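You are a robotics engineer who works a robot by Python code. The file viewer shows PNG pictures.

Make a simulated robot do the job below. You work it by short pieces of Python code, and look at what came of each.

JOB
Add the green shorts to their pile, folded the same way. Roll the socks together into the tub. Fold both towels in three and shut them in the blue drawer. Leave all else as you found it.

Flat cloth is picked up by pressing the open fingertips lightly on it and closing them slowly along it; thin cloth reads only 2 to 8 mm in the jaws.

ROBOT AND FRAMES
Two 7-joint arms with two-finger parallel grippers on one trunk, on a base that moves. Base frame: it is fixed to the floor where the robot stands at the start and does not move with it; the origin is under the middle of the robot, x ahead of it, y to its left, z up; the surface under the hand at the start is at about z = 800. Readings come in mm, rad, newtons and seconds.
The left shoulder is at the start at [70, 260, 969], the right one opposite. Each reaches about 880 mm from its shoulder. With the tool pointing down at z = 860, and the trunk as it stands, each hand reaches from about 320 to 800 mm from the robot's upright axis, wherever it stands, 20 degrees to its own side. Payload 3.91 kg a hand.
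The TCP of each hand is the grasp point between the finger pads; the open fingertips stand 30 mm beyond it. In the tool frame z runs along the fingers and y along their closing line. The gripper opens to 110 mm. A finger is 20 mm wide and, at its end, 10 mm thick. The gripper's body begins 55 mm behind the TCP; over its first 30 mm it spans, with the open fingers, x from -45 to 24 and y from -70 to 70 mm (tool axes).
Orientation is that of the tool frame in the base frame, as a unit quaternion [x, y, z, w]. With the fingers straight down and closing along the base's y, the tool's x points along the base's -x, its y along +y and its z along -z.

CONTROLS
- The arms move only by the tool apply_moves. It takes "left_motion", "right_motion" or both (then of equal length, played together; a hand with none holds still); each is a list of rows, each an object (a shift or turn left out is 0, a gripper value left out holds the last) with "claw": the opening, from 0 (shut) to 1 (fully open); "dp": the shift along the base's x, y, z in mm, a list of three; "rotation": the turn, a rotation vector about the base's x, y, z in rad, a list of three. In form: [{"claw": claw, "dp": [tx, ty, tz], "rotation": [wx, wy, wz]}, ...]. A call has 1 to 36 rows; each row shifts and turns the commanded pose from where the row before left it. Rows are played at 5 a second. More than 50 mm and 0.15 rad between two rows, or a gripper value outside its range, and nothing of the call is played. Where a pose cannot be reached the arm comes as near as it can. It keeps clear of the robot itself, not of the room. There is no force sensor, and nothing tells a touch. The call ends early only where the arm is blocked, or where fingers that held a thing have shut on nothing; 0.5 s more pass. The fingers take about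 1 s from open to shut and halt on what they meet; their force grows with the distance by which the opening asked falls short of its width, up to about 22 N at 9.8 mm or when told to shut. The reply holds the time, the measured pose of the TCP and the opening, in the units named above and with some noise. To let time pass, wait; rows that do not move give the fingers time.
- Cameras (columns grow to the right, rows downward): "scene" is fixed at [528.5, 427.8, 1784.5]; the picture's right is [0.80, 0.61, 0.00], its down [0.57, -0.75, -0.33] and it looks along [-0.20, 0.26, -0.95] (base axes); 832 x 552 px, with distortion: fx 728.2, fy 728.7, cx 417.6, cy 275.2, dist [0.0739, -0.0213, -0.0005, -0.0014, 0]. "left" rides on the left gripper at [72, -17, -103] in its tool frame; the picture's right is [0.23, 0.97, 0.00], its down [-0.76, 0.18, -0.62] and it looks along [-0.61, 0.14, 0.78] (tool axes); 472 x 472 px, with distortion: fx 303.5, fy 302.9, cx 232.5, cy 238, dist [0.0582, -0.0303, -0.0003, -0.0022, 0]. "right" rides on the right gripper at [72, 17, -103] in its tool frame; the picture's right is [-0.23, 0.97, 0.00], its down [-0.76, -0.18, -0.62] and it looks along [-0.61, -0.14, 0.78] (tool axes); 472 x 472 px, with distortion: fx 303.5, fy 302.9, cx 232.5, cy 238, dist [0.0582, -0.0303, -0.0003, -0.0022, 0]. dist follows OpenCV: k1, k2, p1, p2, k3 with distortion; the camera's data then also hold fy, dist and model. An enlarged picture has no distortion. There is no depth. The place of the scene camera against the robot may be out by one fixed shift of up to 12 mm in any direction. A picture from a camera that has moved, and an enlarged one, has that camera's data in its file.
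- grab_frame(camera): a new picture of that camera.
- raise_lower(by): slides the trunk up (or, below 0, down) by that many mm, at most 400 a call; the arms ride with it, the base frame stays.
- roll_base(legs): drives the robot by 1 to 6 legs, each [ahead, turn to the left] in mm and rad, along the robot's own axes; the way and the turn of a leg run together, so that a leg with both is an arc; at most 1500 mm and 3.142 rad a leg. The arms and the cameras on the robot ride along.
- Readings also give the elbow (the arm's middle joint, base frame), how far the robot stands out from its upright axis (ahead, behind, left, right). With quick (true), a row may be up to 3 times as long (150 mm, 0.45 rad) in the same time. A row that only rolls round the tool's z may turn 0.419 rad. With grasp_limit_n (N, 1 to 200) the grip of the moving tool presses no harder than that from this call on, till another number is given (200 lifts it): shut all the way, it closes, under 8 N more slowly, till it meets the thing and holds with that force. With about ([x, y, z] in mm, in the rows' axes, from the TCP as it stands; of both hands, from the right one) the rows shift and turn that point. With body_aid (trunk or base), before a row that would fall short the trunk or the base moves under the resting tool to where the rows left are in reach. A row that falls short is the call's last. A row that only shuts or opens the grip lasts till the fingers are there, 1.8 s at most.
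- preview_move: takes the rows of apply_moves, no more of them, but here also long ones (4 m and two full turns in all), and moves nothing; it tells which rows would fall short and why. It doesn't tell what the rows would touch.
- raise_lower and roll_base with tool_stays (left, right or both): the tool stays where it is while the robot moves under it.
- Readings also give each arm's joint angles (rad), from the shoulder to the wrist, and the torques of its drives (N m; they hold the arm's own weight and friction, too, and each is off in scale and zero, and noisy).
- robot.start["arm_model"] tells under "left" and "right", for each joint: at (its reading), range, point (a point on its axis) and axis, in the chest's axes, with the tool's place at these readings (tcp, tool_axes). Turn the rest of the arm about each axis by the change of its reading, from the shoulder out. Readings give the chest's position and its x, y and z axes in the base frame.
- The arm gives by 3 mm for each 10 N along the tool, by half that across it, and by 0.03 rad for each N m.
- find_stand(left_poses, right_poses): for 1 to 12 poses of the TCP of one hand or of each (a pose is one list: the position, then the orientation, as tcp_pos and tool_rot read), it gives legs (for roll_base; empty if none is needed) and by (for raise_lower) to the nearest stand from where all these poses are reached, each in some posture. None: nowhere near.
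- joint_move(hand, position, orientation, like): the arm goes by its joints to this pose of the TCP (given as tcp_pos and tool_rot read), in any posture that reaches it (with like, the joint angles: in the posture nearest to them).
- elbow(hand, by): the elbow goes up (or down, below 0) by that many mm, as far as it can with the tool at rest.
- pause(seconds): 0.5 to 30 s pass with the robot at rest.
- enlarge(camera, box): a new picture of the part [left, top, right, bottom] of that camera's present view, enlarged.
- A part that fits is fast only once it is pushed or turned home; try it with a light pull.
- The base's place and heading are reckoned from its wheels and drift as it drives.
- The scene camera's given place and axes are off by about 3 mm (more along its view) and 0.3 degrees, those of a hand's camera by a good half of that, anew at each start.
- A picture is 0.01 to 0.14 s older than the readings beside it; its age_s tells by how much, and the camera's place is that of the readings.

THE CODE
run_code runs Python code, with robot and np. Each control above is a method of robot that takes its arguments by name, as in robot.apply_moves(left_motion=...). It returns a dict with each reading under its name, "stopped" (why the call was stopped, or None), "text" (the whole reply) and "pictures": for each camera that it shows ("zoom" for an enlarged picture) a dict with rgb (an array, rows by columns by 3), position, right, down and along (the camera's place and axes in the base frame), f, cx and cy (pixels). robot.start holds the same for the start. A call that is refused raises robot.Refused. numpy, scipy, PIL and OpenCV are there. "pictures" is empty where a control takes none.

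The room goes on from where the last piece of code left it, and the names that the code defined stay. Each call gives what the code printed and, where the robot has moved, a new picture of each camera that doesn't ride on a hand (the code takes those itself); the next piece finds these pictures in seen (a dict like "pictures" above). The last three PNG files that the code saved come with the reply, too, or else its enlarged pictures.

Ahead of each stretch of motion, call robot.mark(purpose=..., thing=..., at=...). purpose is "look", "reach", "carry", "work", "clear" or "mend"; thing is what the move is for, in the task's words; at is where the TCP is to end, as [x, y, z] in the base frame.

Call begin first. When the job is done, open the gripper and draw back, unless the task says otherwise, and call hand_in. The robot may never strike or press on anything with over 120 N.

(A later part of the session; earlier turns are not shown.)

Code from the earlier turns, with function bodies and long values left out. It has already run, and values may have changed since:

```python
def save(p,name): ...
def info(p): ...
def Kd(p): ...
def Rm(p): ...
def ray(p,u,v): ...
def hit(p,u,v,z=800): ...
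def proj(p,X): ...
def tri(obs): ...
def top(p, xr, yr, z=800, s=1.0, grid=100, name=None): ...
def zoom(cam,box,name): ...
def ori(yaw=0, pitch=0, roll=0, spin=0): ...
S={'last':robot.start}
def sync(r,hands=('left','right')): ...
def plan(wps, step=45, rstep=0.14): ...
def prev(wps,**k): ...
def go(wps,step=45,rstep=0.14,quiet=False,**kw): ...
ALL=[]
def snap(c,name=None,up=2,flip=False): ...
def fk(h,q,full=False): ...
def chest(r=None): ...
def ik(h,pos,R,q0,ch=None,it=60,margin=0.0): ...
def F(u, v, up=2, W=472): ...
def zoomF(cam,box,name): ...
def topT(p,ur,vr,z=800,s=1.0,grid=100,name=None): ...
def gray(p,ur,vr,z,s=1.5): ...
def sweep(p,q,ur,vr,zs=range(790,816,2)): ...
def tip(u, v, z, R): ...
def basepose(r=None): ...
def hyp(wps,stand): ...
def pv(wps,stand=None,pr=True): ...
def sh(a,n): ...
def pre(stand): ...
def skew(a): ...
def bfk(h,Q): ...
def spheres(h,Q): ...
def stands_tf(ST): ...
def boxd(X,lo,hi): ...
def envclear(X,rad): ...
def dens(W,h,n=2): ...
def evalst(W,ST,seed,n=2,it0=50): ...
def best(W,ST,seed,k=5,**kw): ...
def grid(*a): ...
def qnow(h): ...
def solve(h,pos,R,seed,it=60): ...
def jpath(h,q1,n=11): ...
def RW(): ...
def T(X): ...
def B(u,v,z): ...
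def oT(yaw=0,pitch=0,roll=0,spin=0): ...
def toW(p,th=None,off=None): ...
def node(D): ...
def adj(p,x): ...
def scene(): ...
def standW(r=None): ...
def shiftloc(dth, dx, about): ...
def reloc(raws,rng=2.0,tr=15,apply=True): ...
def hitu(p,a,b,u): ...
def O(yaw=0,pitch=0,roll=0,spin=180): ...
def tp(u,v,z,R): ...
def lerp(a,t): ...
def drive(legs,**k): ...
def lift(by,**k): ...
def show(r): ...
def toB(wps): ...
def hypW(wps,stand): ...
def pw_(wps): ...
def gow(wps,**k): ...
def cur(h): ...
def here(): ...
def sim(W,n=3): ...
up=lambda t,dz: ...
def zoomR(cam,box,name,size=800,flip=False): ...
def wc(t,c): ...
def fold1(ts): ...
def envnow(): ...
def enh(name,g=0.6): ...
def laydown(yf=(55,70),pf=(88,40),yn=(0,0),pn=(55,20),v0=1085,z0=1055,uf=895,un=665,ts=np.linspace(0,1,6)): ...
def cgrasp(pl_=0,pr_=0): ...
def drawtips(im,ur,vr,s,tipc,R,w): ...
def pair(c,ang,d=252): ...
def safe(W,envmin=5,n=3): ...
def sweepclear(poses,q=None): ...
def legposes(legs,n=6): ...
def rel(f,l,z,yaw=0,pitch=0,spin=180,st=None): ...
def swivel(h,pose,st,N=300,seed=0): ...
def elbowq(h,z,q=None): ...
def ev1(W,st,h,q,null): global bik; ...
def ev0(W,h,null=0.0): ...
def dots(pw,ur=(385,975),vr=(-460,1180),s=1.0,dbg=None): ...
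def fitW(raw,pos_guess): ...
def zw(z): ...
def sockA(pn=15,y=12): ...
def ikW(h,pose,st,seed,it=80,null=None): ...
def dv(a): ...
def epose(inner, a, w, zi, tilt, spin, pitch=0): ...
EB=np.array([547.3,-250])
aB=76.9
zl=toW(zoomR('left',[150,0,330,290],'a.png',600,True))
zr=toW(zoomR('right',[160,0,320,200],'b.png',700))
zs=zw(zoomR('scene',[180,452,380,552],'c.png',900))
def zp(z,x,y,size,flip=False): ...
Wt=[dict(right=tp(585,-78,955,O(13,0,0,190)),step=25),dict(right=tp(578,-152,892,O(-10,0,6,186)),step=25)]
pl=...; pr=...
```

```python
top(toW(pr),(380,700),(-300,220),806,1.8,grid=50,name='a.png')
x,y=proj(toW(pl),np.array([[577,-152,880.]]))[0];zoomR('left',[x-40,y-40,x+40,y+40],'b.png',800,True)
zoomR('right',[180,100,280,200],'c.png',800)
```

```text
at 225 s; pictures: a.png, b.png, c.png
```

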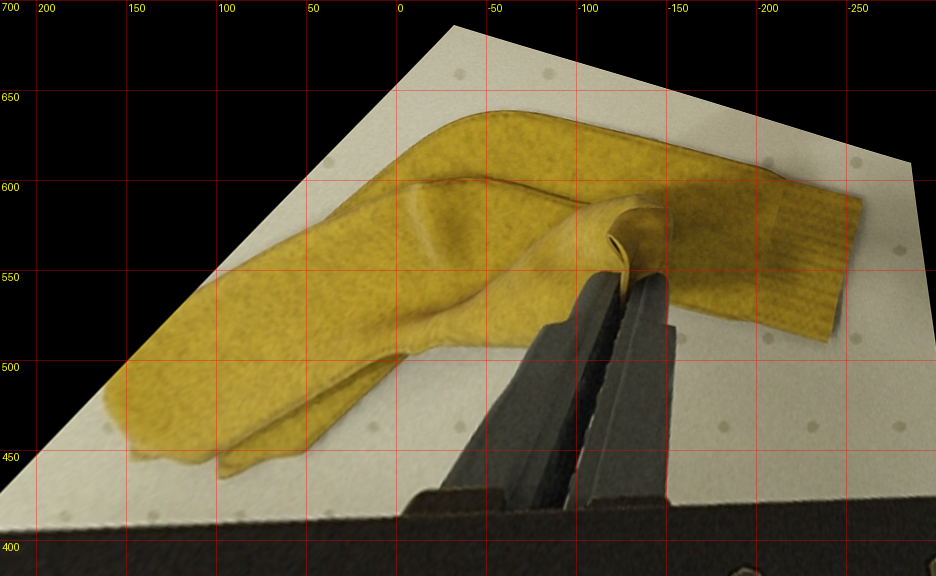

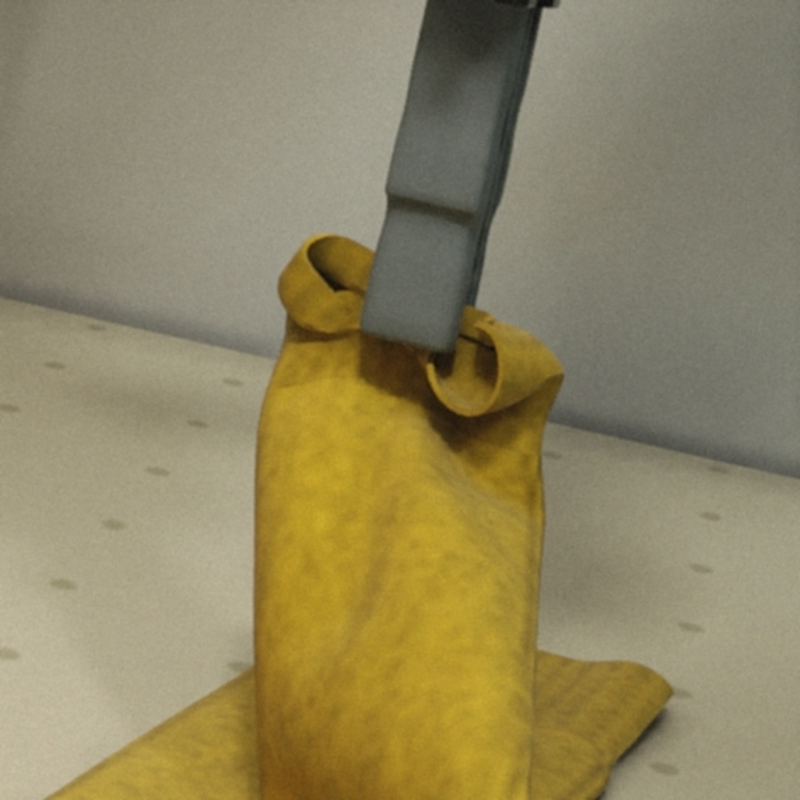

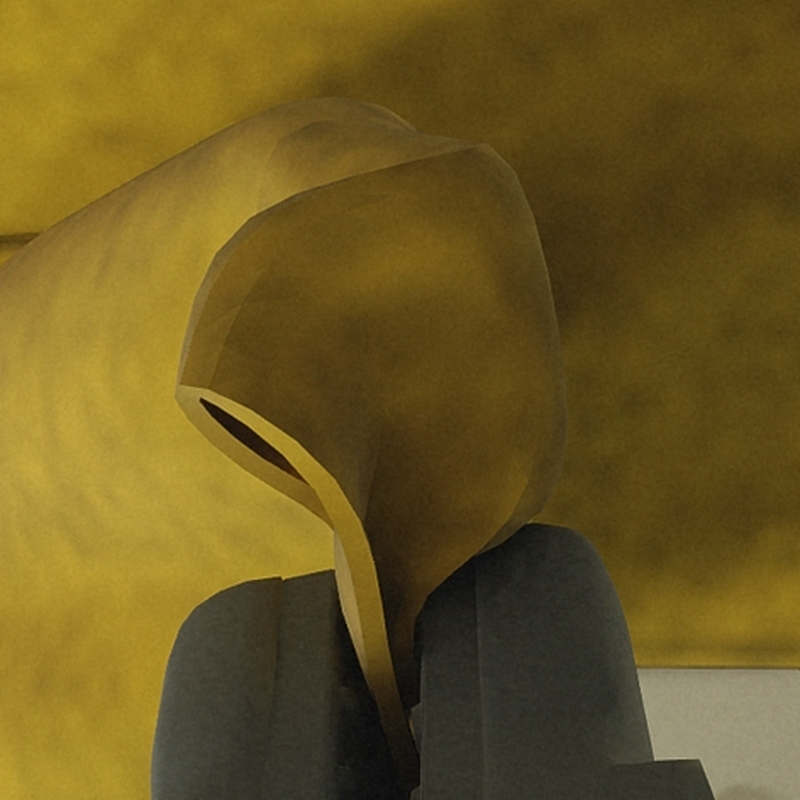

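```python
c40=EB+38*dv(aB)
Wt=[dict(right=tp(612,-178,868,O(-8,0,10,184)),step=20),dict(right=tp(598,-205,842,O(-10,0,12,180)),step=20),dict(right=tp(c40[0],c40[1],820,O(-13,0,12,180)),step=20)]
if safe(Wt):
    gow(Wt)
    pr=snap('right','a.png');pl=snap('left')
    top(toW(pr),(380,700),(-300,220),806,1.8,grid=50,name='b.png')
    x,y=proj(toW(pl),np.array([[557,-152,820.]]))[0];zoomR('left',[x-60,y-80,x+60,y+40],'c.png',800,True)
```

```text
arms [360.0, 360.0, 360.0, 360.0]
right err [0.0, 0.0, 0.0, 0.0] env [75.0, 62.0, 33.0, 5.0] min [5.] q end [ 1.88  0.85 -2.08  1.81 -1.07  0.24 -0.53]
None every row is in reach
NOT RUN: too near the room
at 225 s; pictures: scene
```

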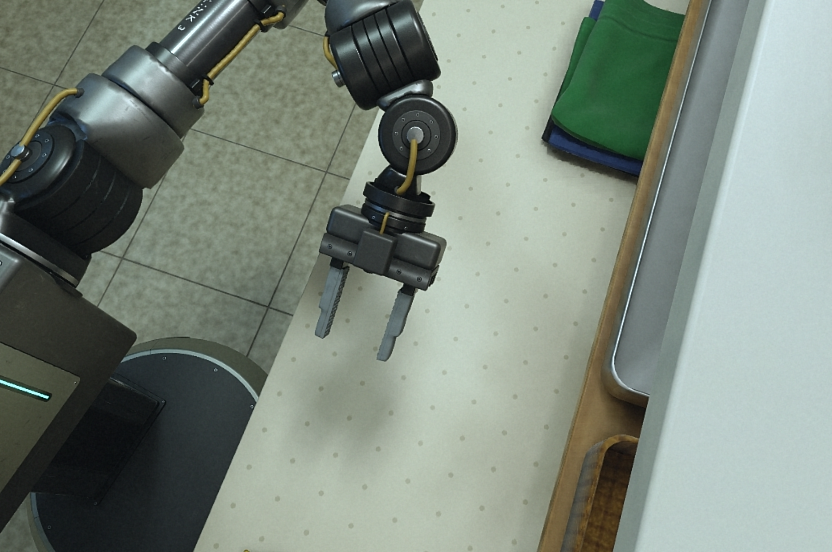

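```python
Wt=[dict(right=tp(612,-178,868,O(-8,0,7,184)),step=20),dict(right=tp(598,-205,842,O(-10,0,7,180)),step=20),dict(right=tp(c40[0],c40[1],820,O(-13,0,7,180)),step=20)]
ev0(Wt,'right')
if safe(Wt):
    gow(Wt)
    pr=snap('right','a.png');pl=snap('left')
    top(toW(pr),(380,700),(-300,220),806,1.8,grid=50,name='b.png')
    x,y=proj(toW(pl),np.array([[557,-152,820.]]))[0];zoomR('left',[x-60,y-80,x+60,y+40],'c.png',800,True)
```

```text
null 0.0 err 0.0 env [75.0, 75.0, 77.0, 72.0, 71.0, 64.0, 57.0, 47.0, 38.0, 29.0] [ 1.99  0.75 -2.28  1.84 -0.98  0.24 -0.45]
arms [360.0, 360.0, 360.0, 360.0]
right err [0.0, 0.0, 0.0, 0.0] env [75.0, 72.0, 48.0, 19.0] min [19.] q end [ 1.91  0.79 -2.12  1.83 -1.11  0.21 -0.48]
None every row is in reach
t 226.8 stopped: None chest z 1110.9
  left tip [ 519.2  380.2 1060.7] z [-0.03 -0.86 -0.5 ] y [ 1.   -0.04  0.01] w 56.1 elb [ 328.  788. 1137.] q [ 2.    1.48 -1.62  2.27 -0.74  0.73  1.46]
  right tip [ 555.4 -212.4  821.4] z [ 0.03  0.12 -0.99] y [-0.23 -0.97 -0.12] w 3.4 elb [ 360. -371. 1195.] q [ 1.92  0.77 -2.14  1.83 -1.09  0.21 -0.47]
pic 85 right [663. -57. 952.]
pic 86 left [ 310.  662. 1065.]
at 227 s; pictures: scene, a.png, b.png, c.png
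```

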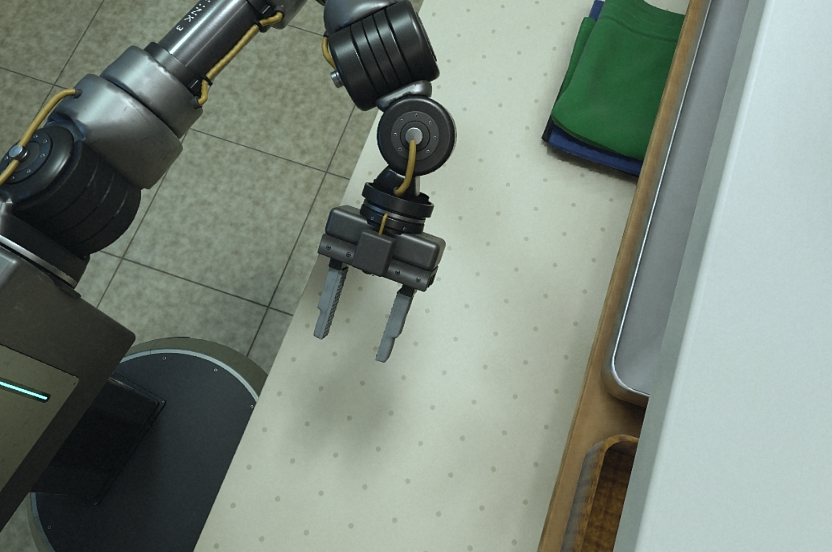

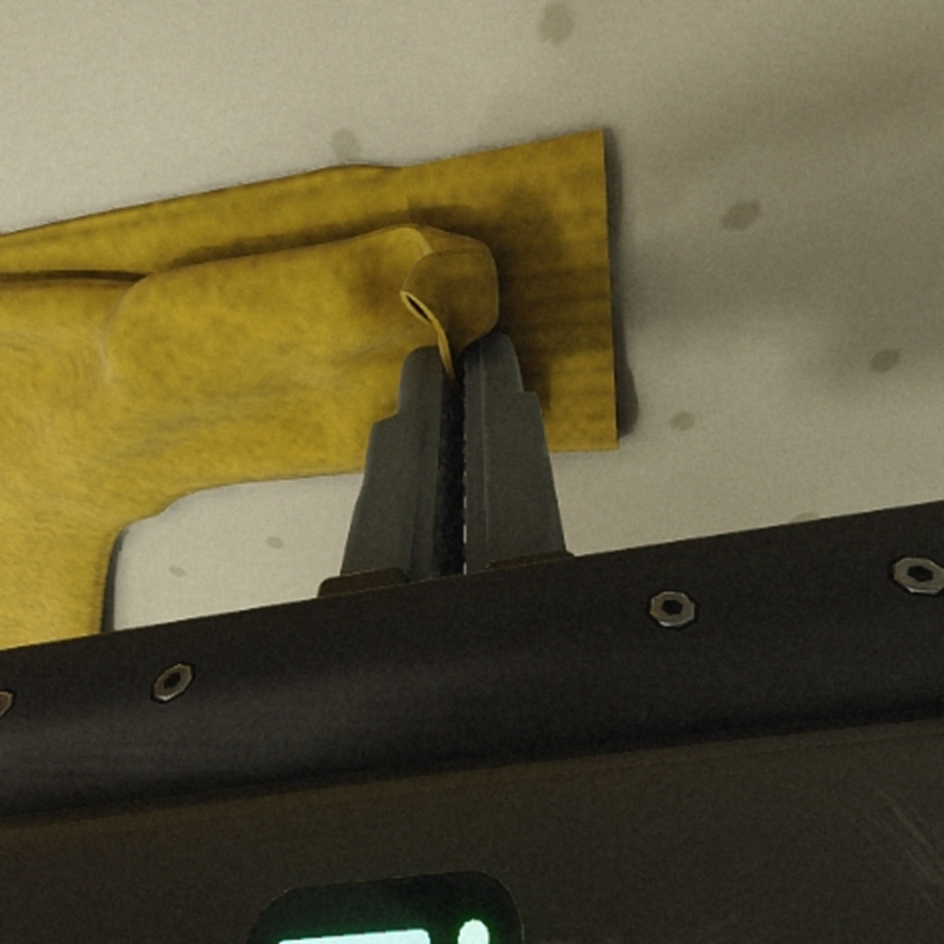

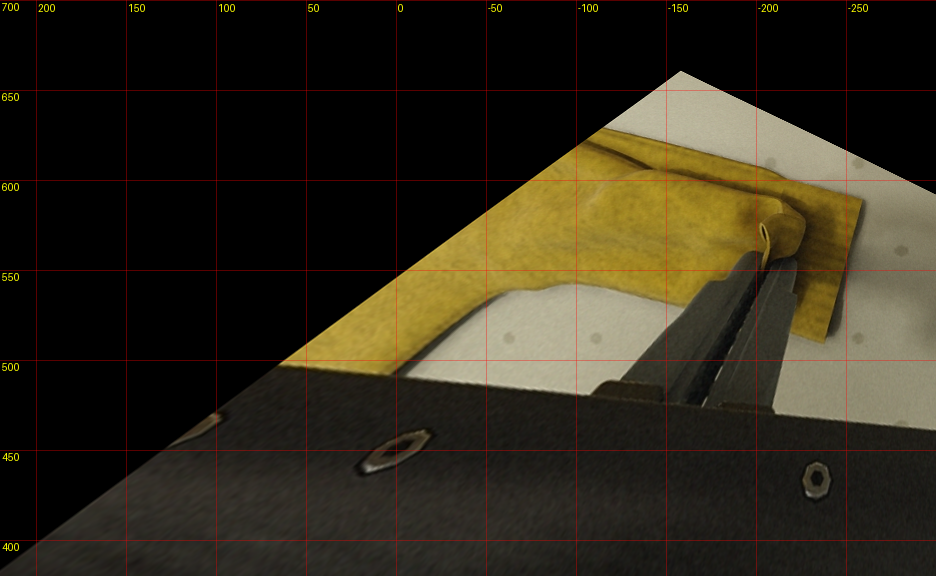

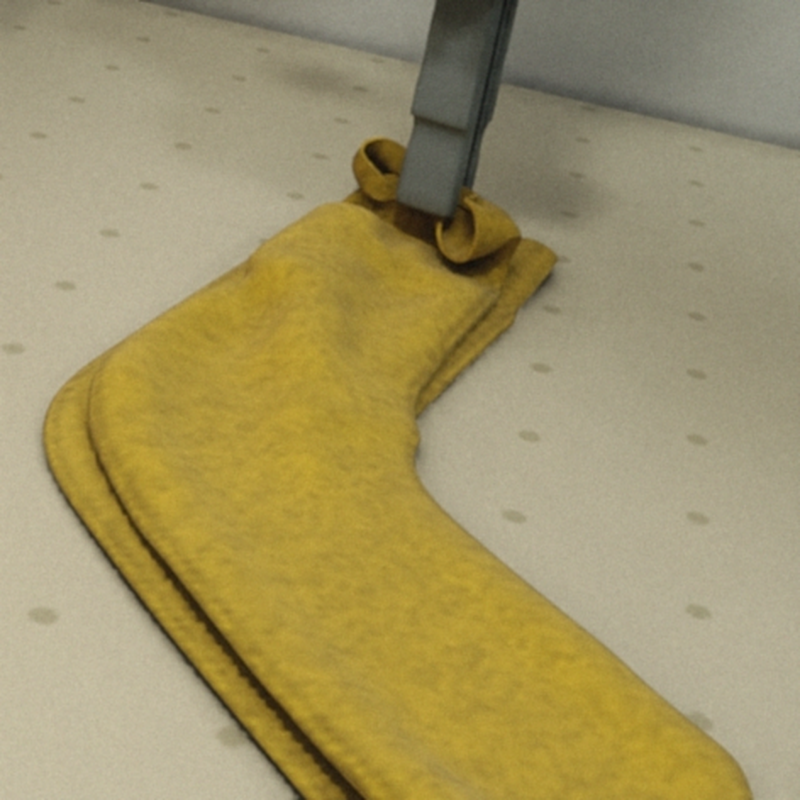

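```python
print(S['last']['stands out'])
IB=EB+55*dv(aB)
for t in (4,6,8):
    Wt=[dict(right=epose(IB,aB,65,812,t,180))];ev0(Wt,'right');ev0(Wt,'right',0.05)
p=toW(pl)
print(hit(toW(ALL[72]),*F(590,468),800).round(),hit(toW(ALL[71]),*F(880,352),800).round(),hit(toW(ALL[75]),*F(872,310),800).round(),hit(toW(ALL[75]),*F(942,392),800).round())
```

```text
[610.0, 280.0, 700.0, 590.0]
  null 0.0 err 0.0 env [21.0, 21.0, 22.0, 22.0] [ 1.91  0.77 -2.18  1.82 -1.1   0.18 -0.49]
  null 0.05 err 0.0 env [21.0, 20.0, 20.0, 20.0] [ 1.9   0.78 -2.14  1.81 -1.13  0.18 -0.49]
  null 0.0 err 0.0 env [21.0, 19.0, 18.0, 16.0] [ 1.91  0.8  -2.17  1.81 -1.08  0.2  -0.51]
  null 0.05 err 0.0 env [21.0, 18.0, 16.0, 14.0] [ 1.88  0.81 -2.13  1.81 -1.11  0.19 -0.52]
  null 0.0 err 0.0 env [21.0, 17.0, 14.0, 11.0] [ 1.9   0.82 -2.16  1.81 -1.06  0.21 -0.53]
  null 0.05 err 0.0 env [21.0, 16.0, 12.0, 9.0] [ 1.87  0.83 -2.11  1.8  -1.1   0.2  -0.54]
[ 383. -473.  800.] [ 985. -471.  800.] [ 925. -467.  800.] [ 834. -470.  800.]
at 227 s; pictures: none, as the robot has not moved
```

```python
robot.mark(purpose='reach',thing='socks',at=B(553,-228,833).tolist())
gow([dict(right=epose(EB+44*dv(aB),aB,35,819,6,180),n=3),dict(right=epose(IB,aB,65,816,6,180),n=3)])
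pr=snap('right','a.png');pl=snap('left')
x,y=proj(toW(pl),np.array([[557,-200,820.]]))[0];zoomR('left',[x-40,y-40,x+40,y+40],'c.png',800,True)
```

```text
t 228.4 stopped: None chest z 1110.9
  left tip [ 519.2  380.3 1060.6] z [-0.03 -0.86 -0.5 ] y [ 1.   -0.04  0.01] w 56.1 elb [ 328.  788. 1137.] q [ 2.    1.48 -1.62  2.27 -0.74  0.73  1.46]
  right tip [ 551.4 -227.2  814.1] z [ 0.02  0.1  -0.99] y [-0.23 -0.97 -0.11] w 64.7 elb [ 355. -376. 1191.] q [ 1.92  0.79 -2.16  1.82 -1.09  0.21 -0.5 ]
pic 87 right [665. -70. 944.]
pic 88 left [ 310.  662. 1065.]
at 228 s; pictures: scene, a.png, c.png
```

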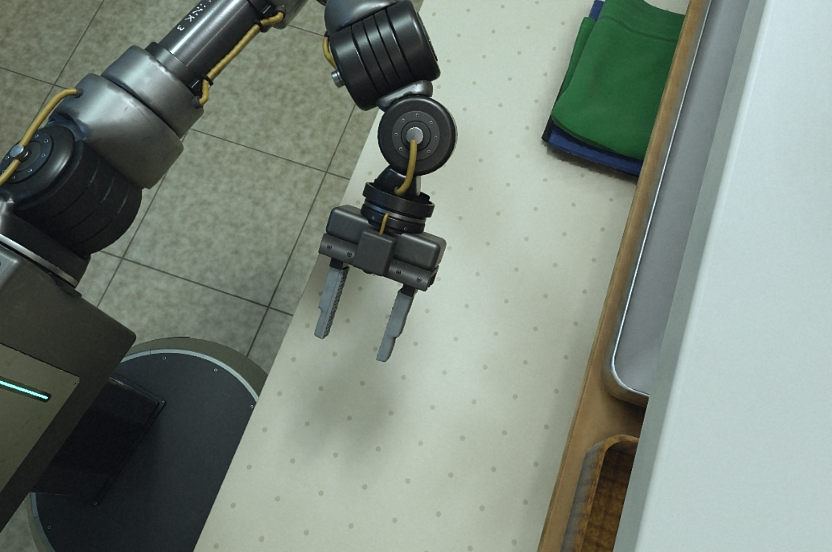

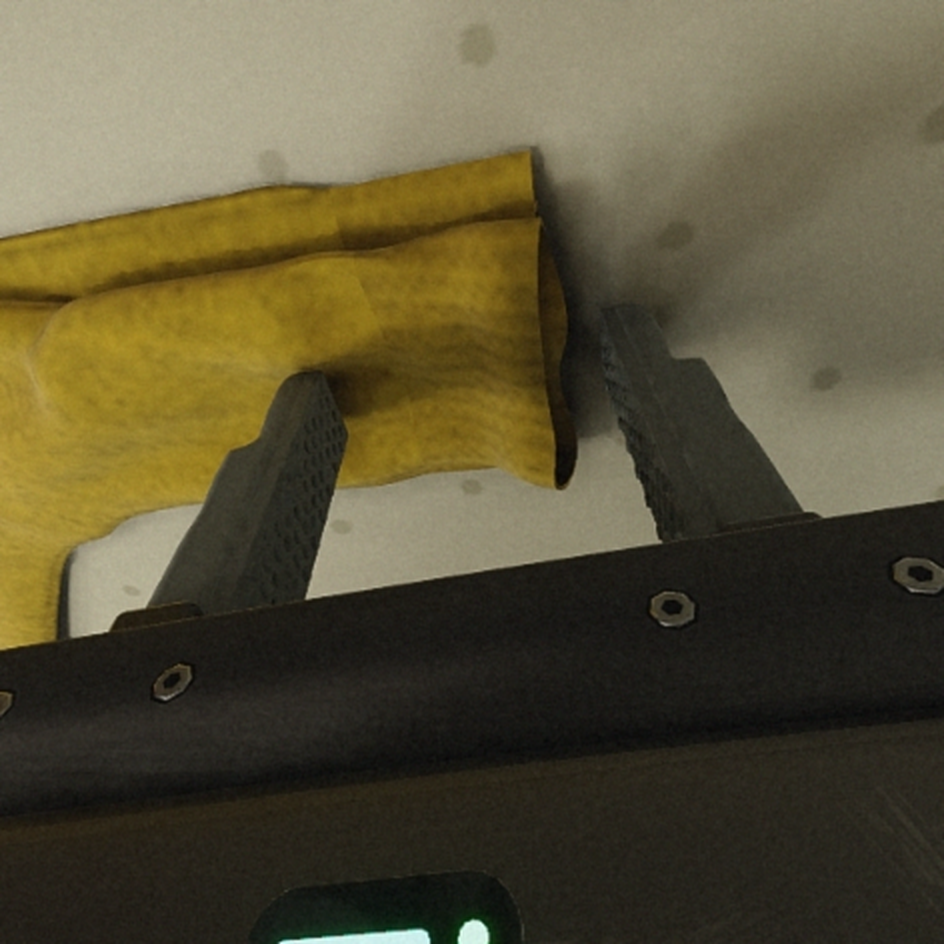

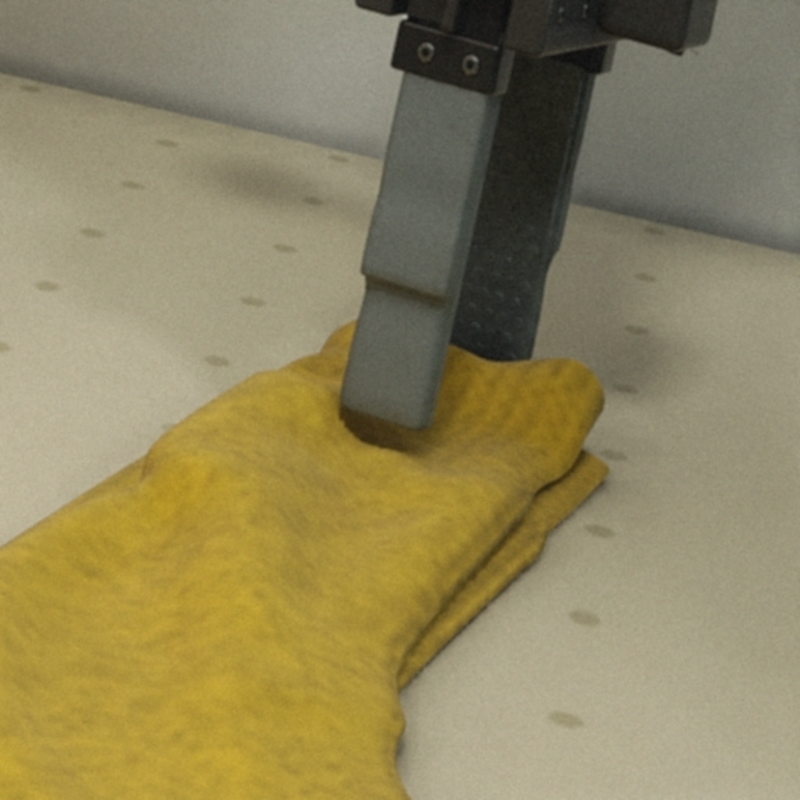

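```python
IB=IB+np.array([-4,1.])
gow([dict(right=epose(IB,aB,65,804.3,6,180),n=3)])
Wt=[dict(right=epose(IB,aB,w,804.3,t,180)) for w,t in[(58,6.6),(51,7.3),(44,8.2),(37,9.3),(30,10.5),(23,11.5),(16,12)]]
Wt.append(dict(right=epose(IB,aB,9,804.8,12,180)[:2]+(0,)))
ev0(Wt[::2],'right',0.03)
gow(Wt)
pr=snap('right','a.png');pl=snap('left')
x,y=proj(toW(pl),np.array([[557,-200,820.]]))[0];zoomR('left',[x-40,y-40,x+40,y+40],'c.png',800,True)
```

```text
t 229.2 stopped: None chest z 1111.0
  left tip [ 519.2  380.6 1060.7] z [-0.03 -0.86 -0.5 ] y [ 1.   -0.04  0.01] w 56.1 elb [ 328.  788. 1137.] q [ 2.    1.48 -1.62  2.27 -0.74  0.73  1.46]
  right tip [ 548.4 -226.9  804.6] z [ 0.03  0.1  -0.99] y [-0.23 -0.97 -0.1 ] w 64.9 elb [ 355. -377. 1185.] q [ 1.9   0.8  -2.16  1.83 -1.08  0.18 -0.5 ]
  null 0.03 err 0.0 env [15.0, 14.0, 13.0, 13.0, 12.0, 11.0, 11.0, 10.0, 8.0, 7.0, 7.0, 6.0, 6.0] [ 1.82  0.84 -2.06  1.83 -1.06  0.19 -0.51]
t 231.3 stopped: None chest z 1110.9
  left tip [ 519.8  379.6 1060.5] z [-0.03 -0.86 -0.5 ] y [ 1.   -0.04  0.01] w 56.1 elb [ 329.  788. 1138.] q [ 2.    1.47 -1.62  2.26 -0.74  0.72  1.46]
  right tip [ 553.5 -199.5  805.2] z [ 0.05  0.2  -0.98] y [-0.22 -0.95 -0.21] w 7.1 elb [ 352. -382. 1176.] q [ 1.86  0.82 -2.11  1.84 -1.02  0.21 -0.48]
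pic 89 right [659. -56. 932.]
pic 90 left [ 311.  662. 1064.]
at 231 s; pictures: scene, a.png, c.png
```

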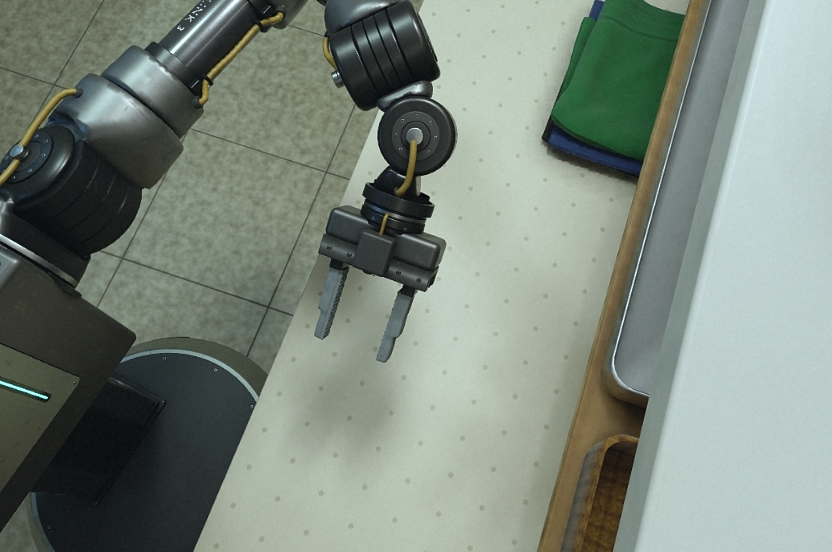

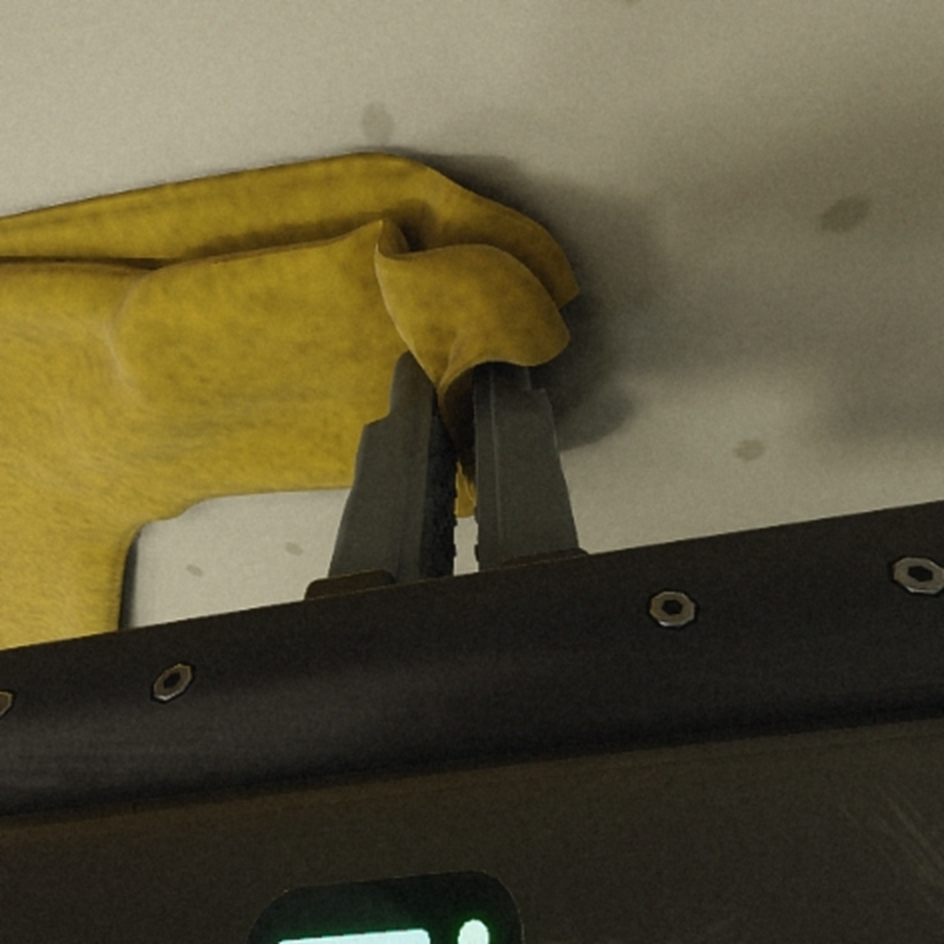

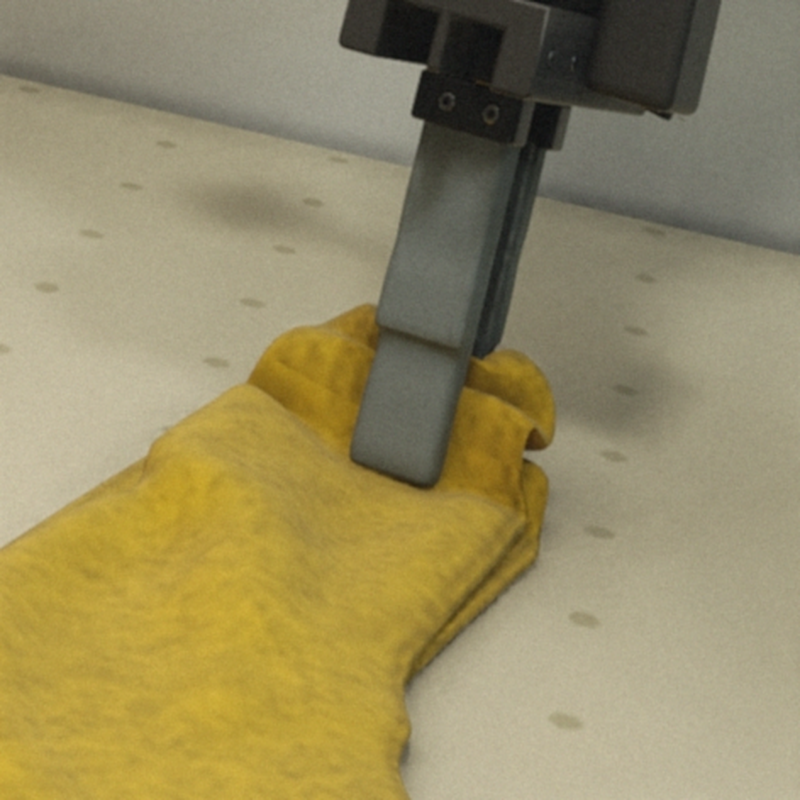

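```python
Wt=[dict(right=tp(558,-186,840,O(-13,0,7,180)),step=20),dict(right=tp(578,-115,940,O(-5,0,0,180)),step=30)]
ev0(Wt,'right',0.03)
robot.mark(purpose='carry',thing='socks',at=B(570,180,1095).tolist())
gow(Wt)
pr=snap('right','a.png');pl=snap('left')
x,y=proj(toW(pl),np.array([[570,-115,880.]]))[0];zoomR('left',[x-60,y-70,x+60,y+50],'c.png',800,True)
```

```text
null 0.03 err 0.0 env [10.0, 16.0, 23.0, 31.0, 57.0, 86.0, 69.0] [ 2.17  0.46 -2.12  1.82 -1.18  0.45 -0.33]
t 233.7 stopped: None chest z 1110.3
  left tip [ 519.6  380.7 1060.4] z [-0.03 -0.86 -0.5 ] y [ 1.   -0.04  0.01] w 56.1 elb [ 329.  788. 1137.] q [ 2.    1.48 -1.62  2.26 -0.74  0.73  1.46]
  right tip [ 576.5 -114.5  941.2] z [-0.01  0.   -1.  ] y [-0.09 -1.   -0.  ] w 6.9 elb [ 402. -278. 1284.] q [ 2.13  0.47 -2.04  1.81 -1.26  0.44 -0.35]
pic 91 right [ 653.   69. 1074.]
pic 92 left [ 310.  662. 1064.]
at 234 s; pictures: scene, a.png, c.png
```

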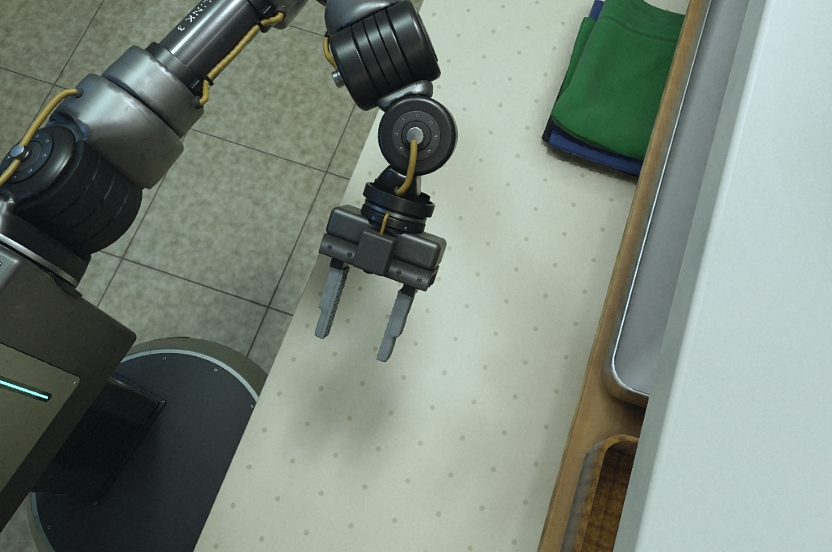

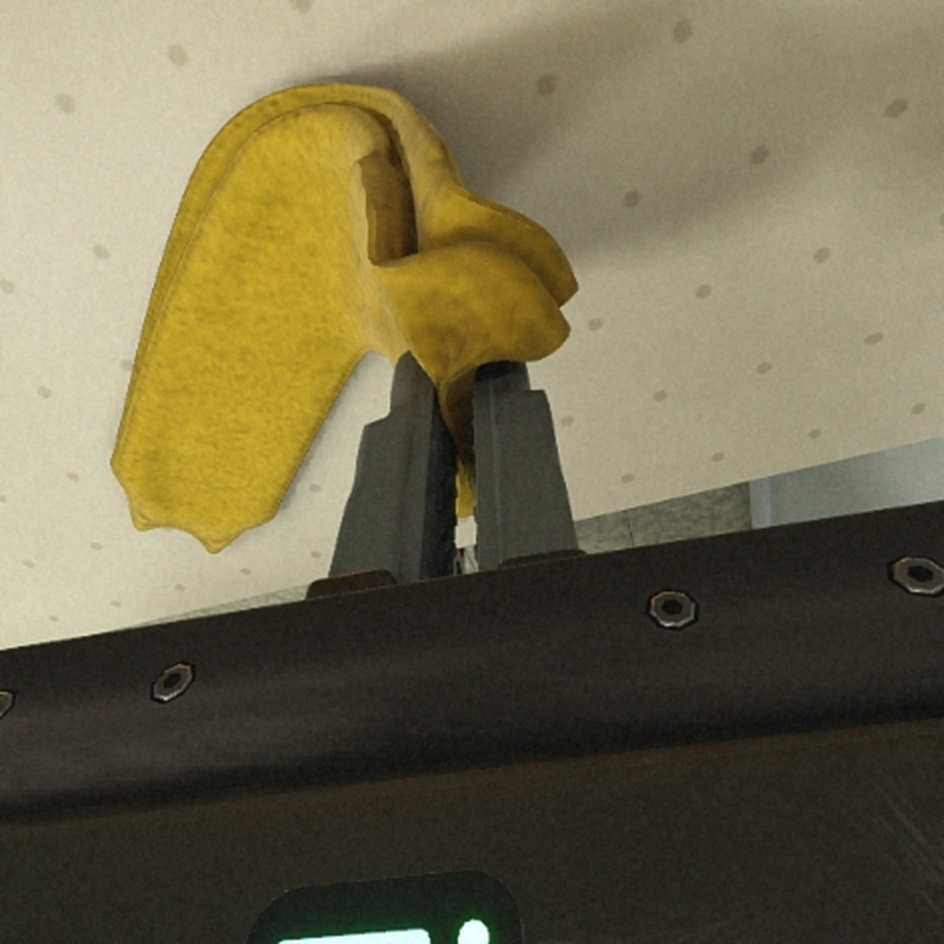

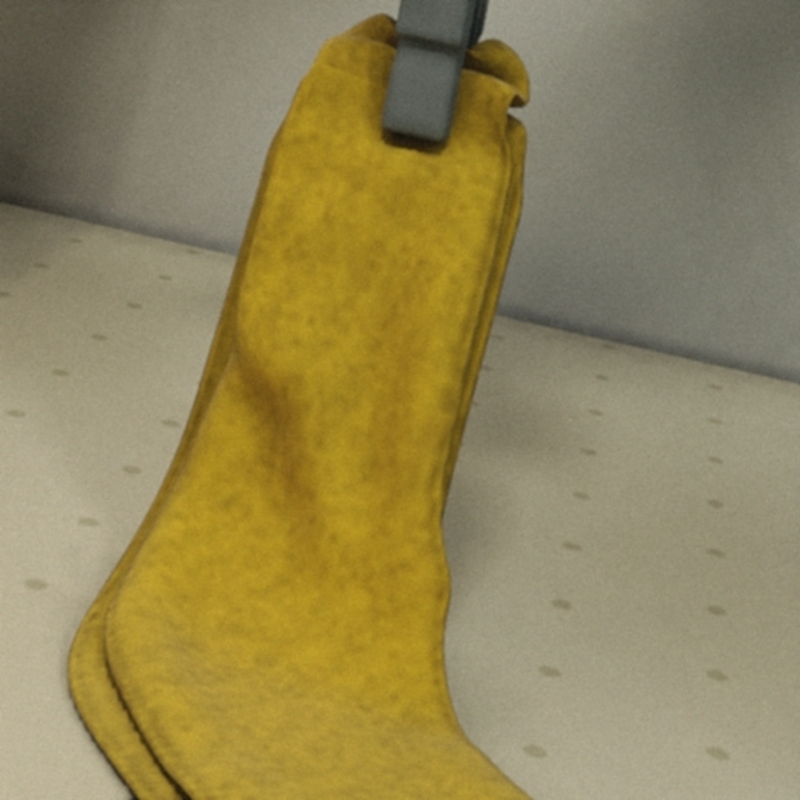

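```python
Wt=[dict(right=tp(592,-20,1028,O(20,0,0,180)),left=tp(530,365,1056,O(-91,70,0,360))),dict(right=tp(590,85,1058,O(55,0,0,180)),left=tp(545,340,1048,O(-90,80,0,360))),
    dict(right=tp(565,180,1065,O(90,0,0,180)),left=tp(562,290,1042,O(-90,90,0,360))+(.5,))]
if safe(Wt):
    gow(Wt,step=30);envnow()
    pr=snap('right','a.png');pl=snap('left','b.png',flip=True)
```

```text
arms [360.0, 320.0, 224.0, 98.0]
left err [0.0, 0.0, 0.0, 0.0] env [125.0, 121.0, 117.0, 115.0] min [115.] q end [ 1.43  1.3  -1.65  2.21  0.06  0.51  1.39]
right err [0.0, 0.0, 0.0, 0.0] env [69.0, 35.0, 64.0, 82.0] min [35.] q end [ 2.47 -0.22 -2.06  1.45 -0.94  0.95 -1.54]
None every row is in reach
t 237.9 stopped: None chest z 1109.7
  left tip [ 561.4  290.6 1043.3] z [ 0. -1. -0.] y [ 1.  0. -0.] w 56.1 elb [ 390.  763. 1105.] q [ 1.61  1.31 -1.87  2.22  0.13  0.51  1.4 ]
  right tip [ 562.9  180.5 1066.4] z [-0. -0. -1.] y [ 1. -0. -0.] w 6.3 elb [ 381.  -15. 1380.] q [ 2.45 -0.22 -2.01  1.43 -1.02  0.93 -1.58]
{'left': [440.0, 417.0, 373.0, 328.0, 266.0, 248.0, 207.0, 167.0, 136.0, 149.0, 116.0, 183.0, 209.0, 168.0, 175.0], 'right': [520.0, 477.0, 413.0, 349.0, 268.0, 252.0, 211.0, 168.0, 105.0, 118.0, 85.0, 161.0, 134.0, 140.0, 156.0]}
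pic 93 right [ 466.  420. 1199.]
pic 94 left [379. 570. 971.]
at 238 s; pictures: scene, a.png, b.png
```

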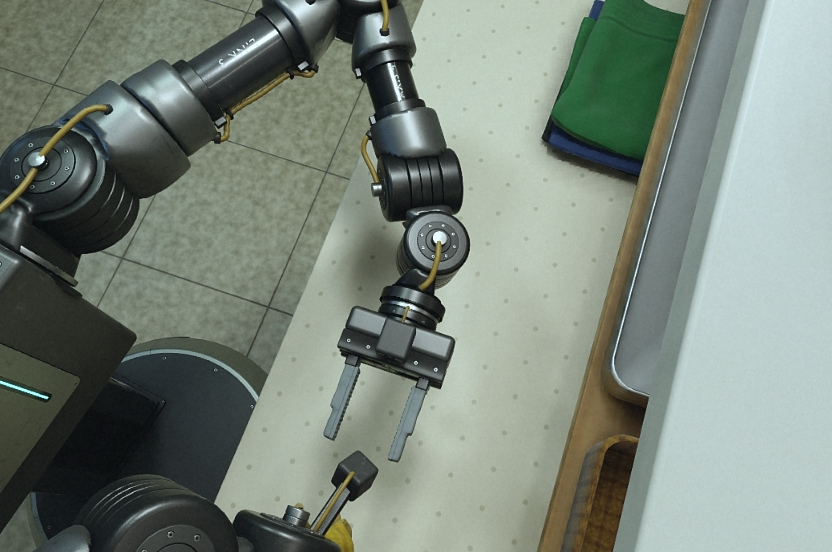

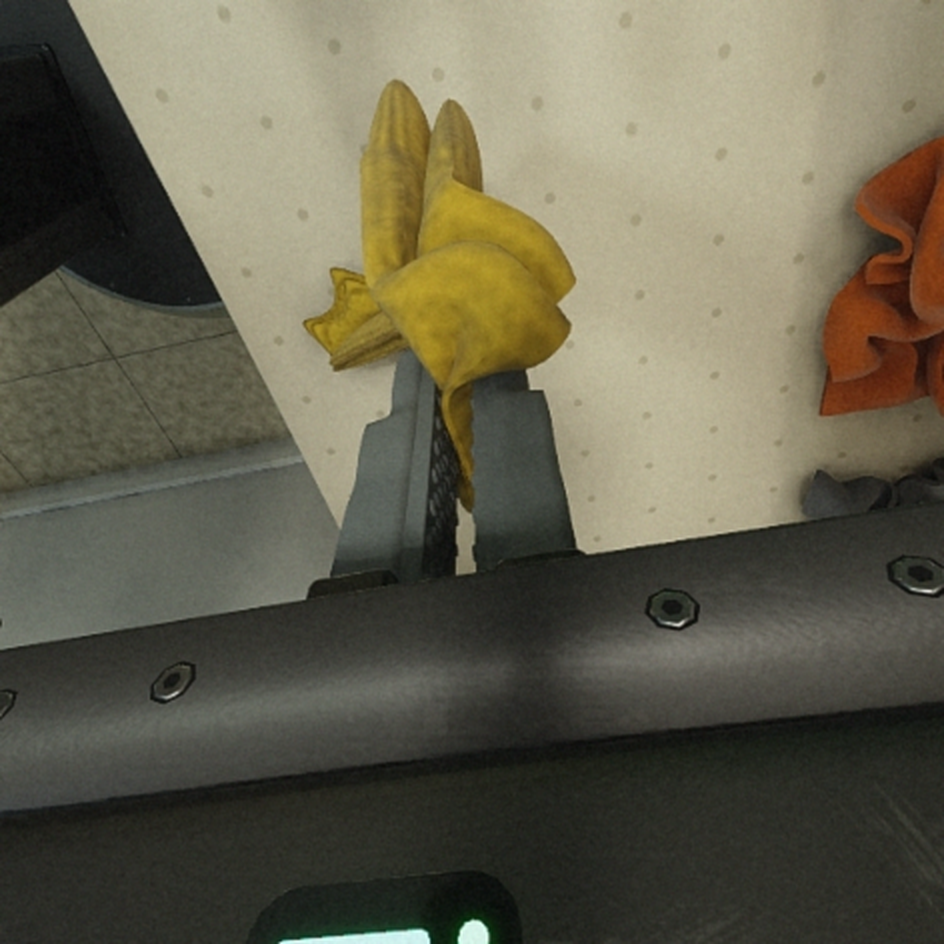

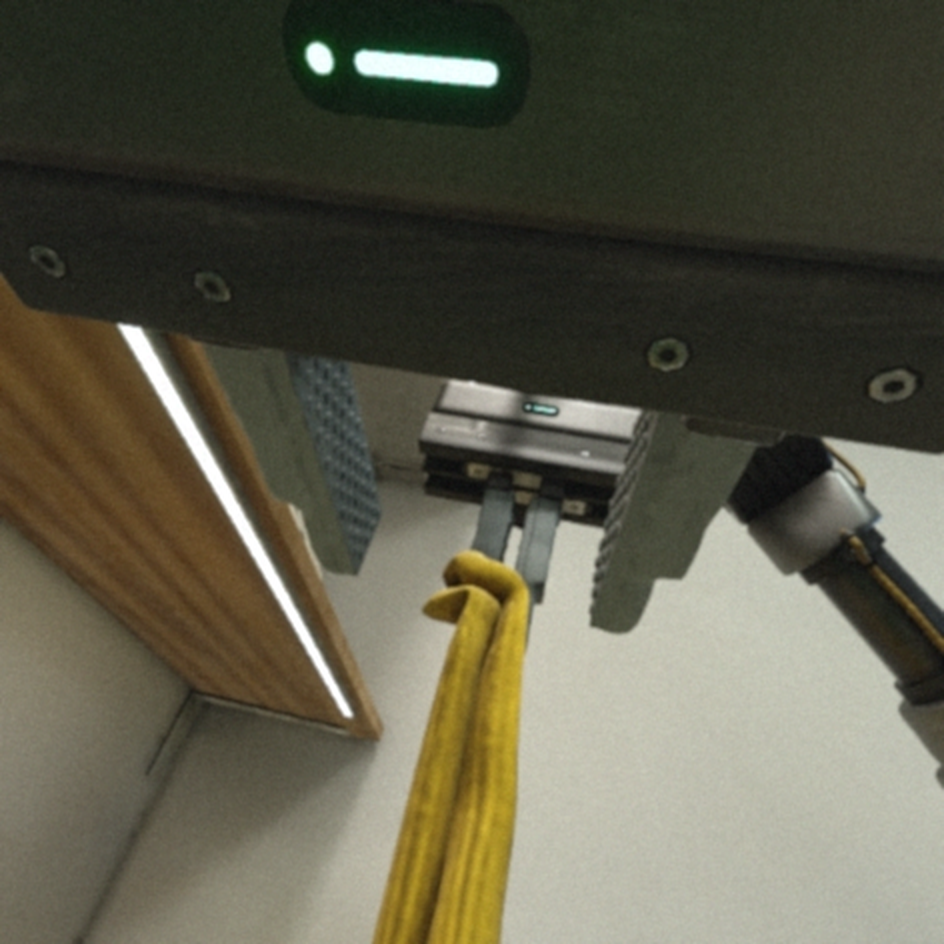

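```python
PR=toW(pr);PL=toW(pl)
print('B ear',tri([(PR,577/2,280/2),(PL,*F(422,608))]))
print('A ear',tri([(PR,570/2,325/2),(PL,*F(444,575))]))
print('B corner',tri([(PR,452/2,178/2),(PL,*F(470,590))]))
for z in(1060,1042,1020,990):
    print(z,[ (472*2-1-2*proj(PL,np.array([[u,222,z]]))[0]).round().tolist() for u in(545,563,580)])
print('toes',hit(PR,303/2,322/2,806).round(),hit(PR,332/2,268/2,806).round(),hit(PR,332/2,370/2,815).round())
print('heel',[hit(PR,393/2,80/2,z).round() for z in(900,930,960)],[hit(PR,450/2,100/2,z).round() for z in(900,930,960)])
```

```text
B ear (array([ 591.77560736,  199.38363351, 1069.19591424]), [0.5418421125279308, 0.5418421125280852])
A ear (array([ 587.59623028,  197.68111721, 1086.13447121]), [0.7182339938891542, 0.718233993888898])
B corner (array([ 570.97180558,  225.01436675, 1068.44301666]), [0.1328395860843317, 0.13283958608440982])
1060 [[538.0, 632.0], [487.0, 621.0], [441.0, 610.0]]
1042 [[529.0, 683.0], [476.0, 670.0], [427.0, 659.0]]
1020 [[517.0, 754.0], [459.0, 740.0], [407.0, 726.0]]
990 [[496.0, 871.0], [433.0, 853.0], [375.0, 837.0]]
toes [432. 105. 806.] [464. 135. 806.] [441.  70. 815.]
heel [array([545., 229., 900.]), array([548., 232., 930.]), array([552., 234., 960.])] [array([566., 217., 900.]), array([567., 221., 930.]), array([569., 225., 960.])]
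at 238 s; pictures: none, as the robot has not moved
```

```python
OL=lambda p=90,s=360:O(-90,p,0,s)
OR=lambda p=90,s=180:O(90,p,0,s)
Wt=[dict(left=tp(561,154,1042,OL())+(.5,),step=30)]
pw_(Wt)
robot.mark(purpose='reach',thing='socks',at=B(*Wt[-1]['left'][0]).tolist())
gow(Wt)
if S['ok']:
    gow([dict(left=(None,None,.3)),dict(left=(None,None,.12)),dict(left=(None,None,0))])
    pr=snap('right','a.png');pl=snap('left','b.png',flip=True)
```

```text
None every row is in reach
t 239.6 stopped: None chest z 1110.7
  left tip [ 560.4  154.5 1043.4] z [ 0. -1. -0.] y [1.   0.   0.01] w 56.1 elb [ 499.  673. 1099.] q [ 1.56  0.94 -1.83  2.24  0.19  0.12  1.39]
  right tip [ 563.3  180.7 1065.9] z [-0. -0. -1.] y [ 1. -0. -0.] w 6.3 elb [ 383.  -14. 1381.] q [ 2.44 -0.22 -2.01  1.43 -1.02  0.93 -1.58]
t 246.1 stopped: None chest z 1110.7
  left tip [ 560.9  154.8 1043.4] z [ 0. -1. -0.] y [1. 0. 0.] w 4.8 elb [ 499.  673. 1099.] q [ 1.56  0.94 -1.83  2.23  0.18  0.13  1.39]
  right tip [ 563.2  180.7 1066.4] z [-0. -0. -1.] y [ 1. -0. -0.] w 6.3 elb [ 383.  -14. 1381.] q [ 2.44 -0.22 -2.01  1.43 -1.02  0.93 -1.58]
pic 95 right [ 466.  420. 1199.]
pic 96 left [421. 441. 971.]
at 246 s; pictures: scene, a.png, b.png
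```

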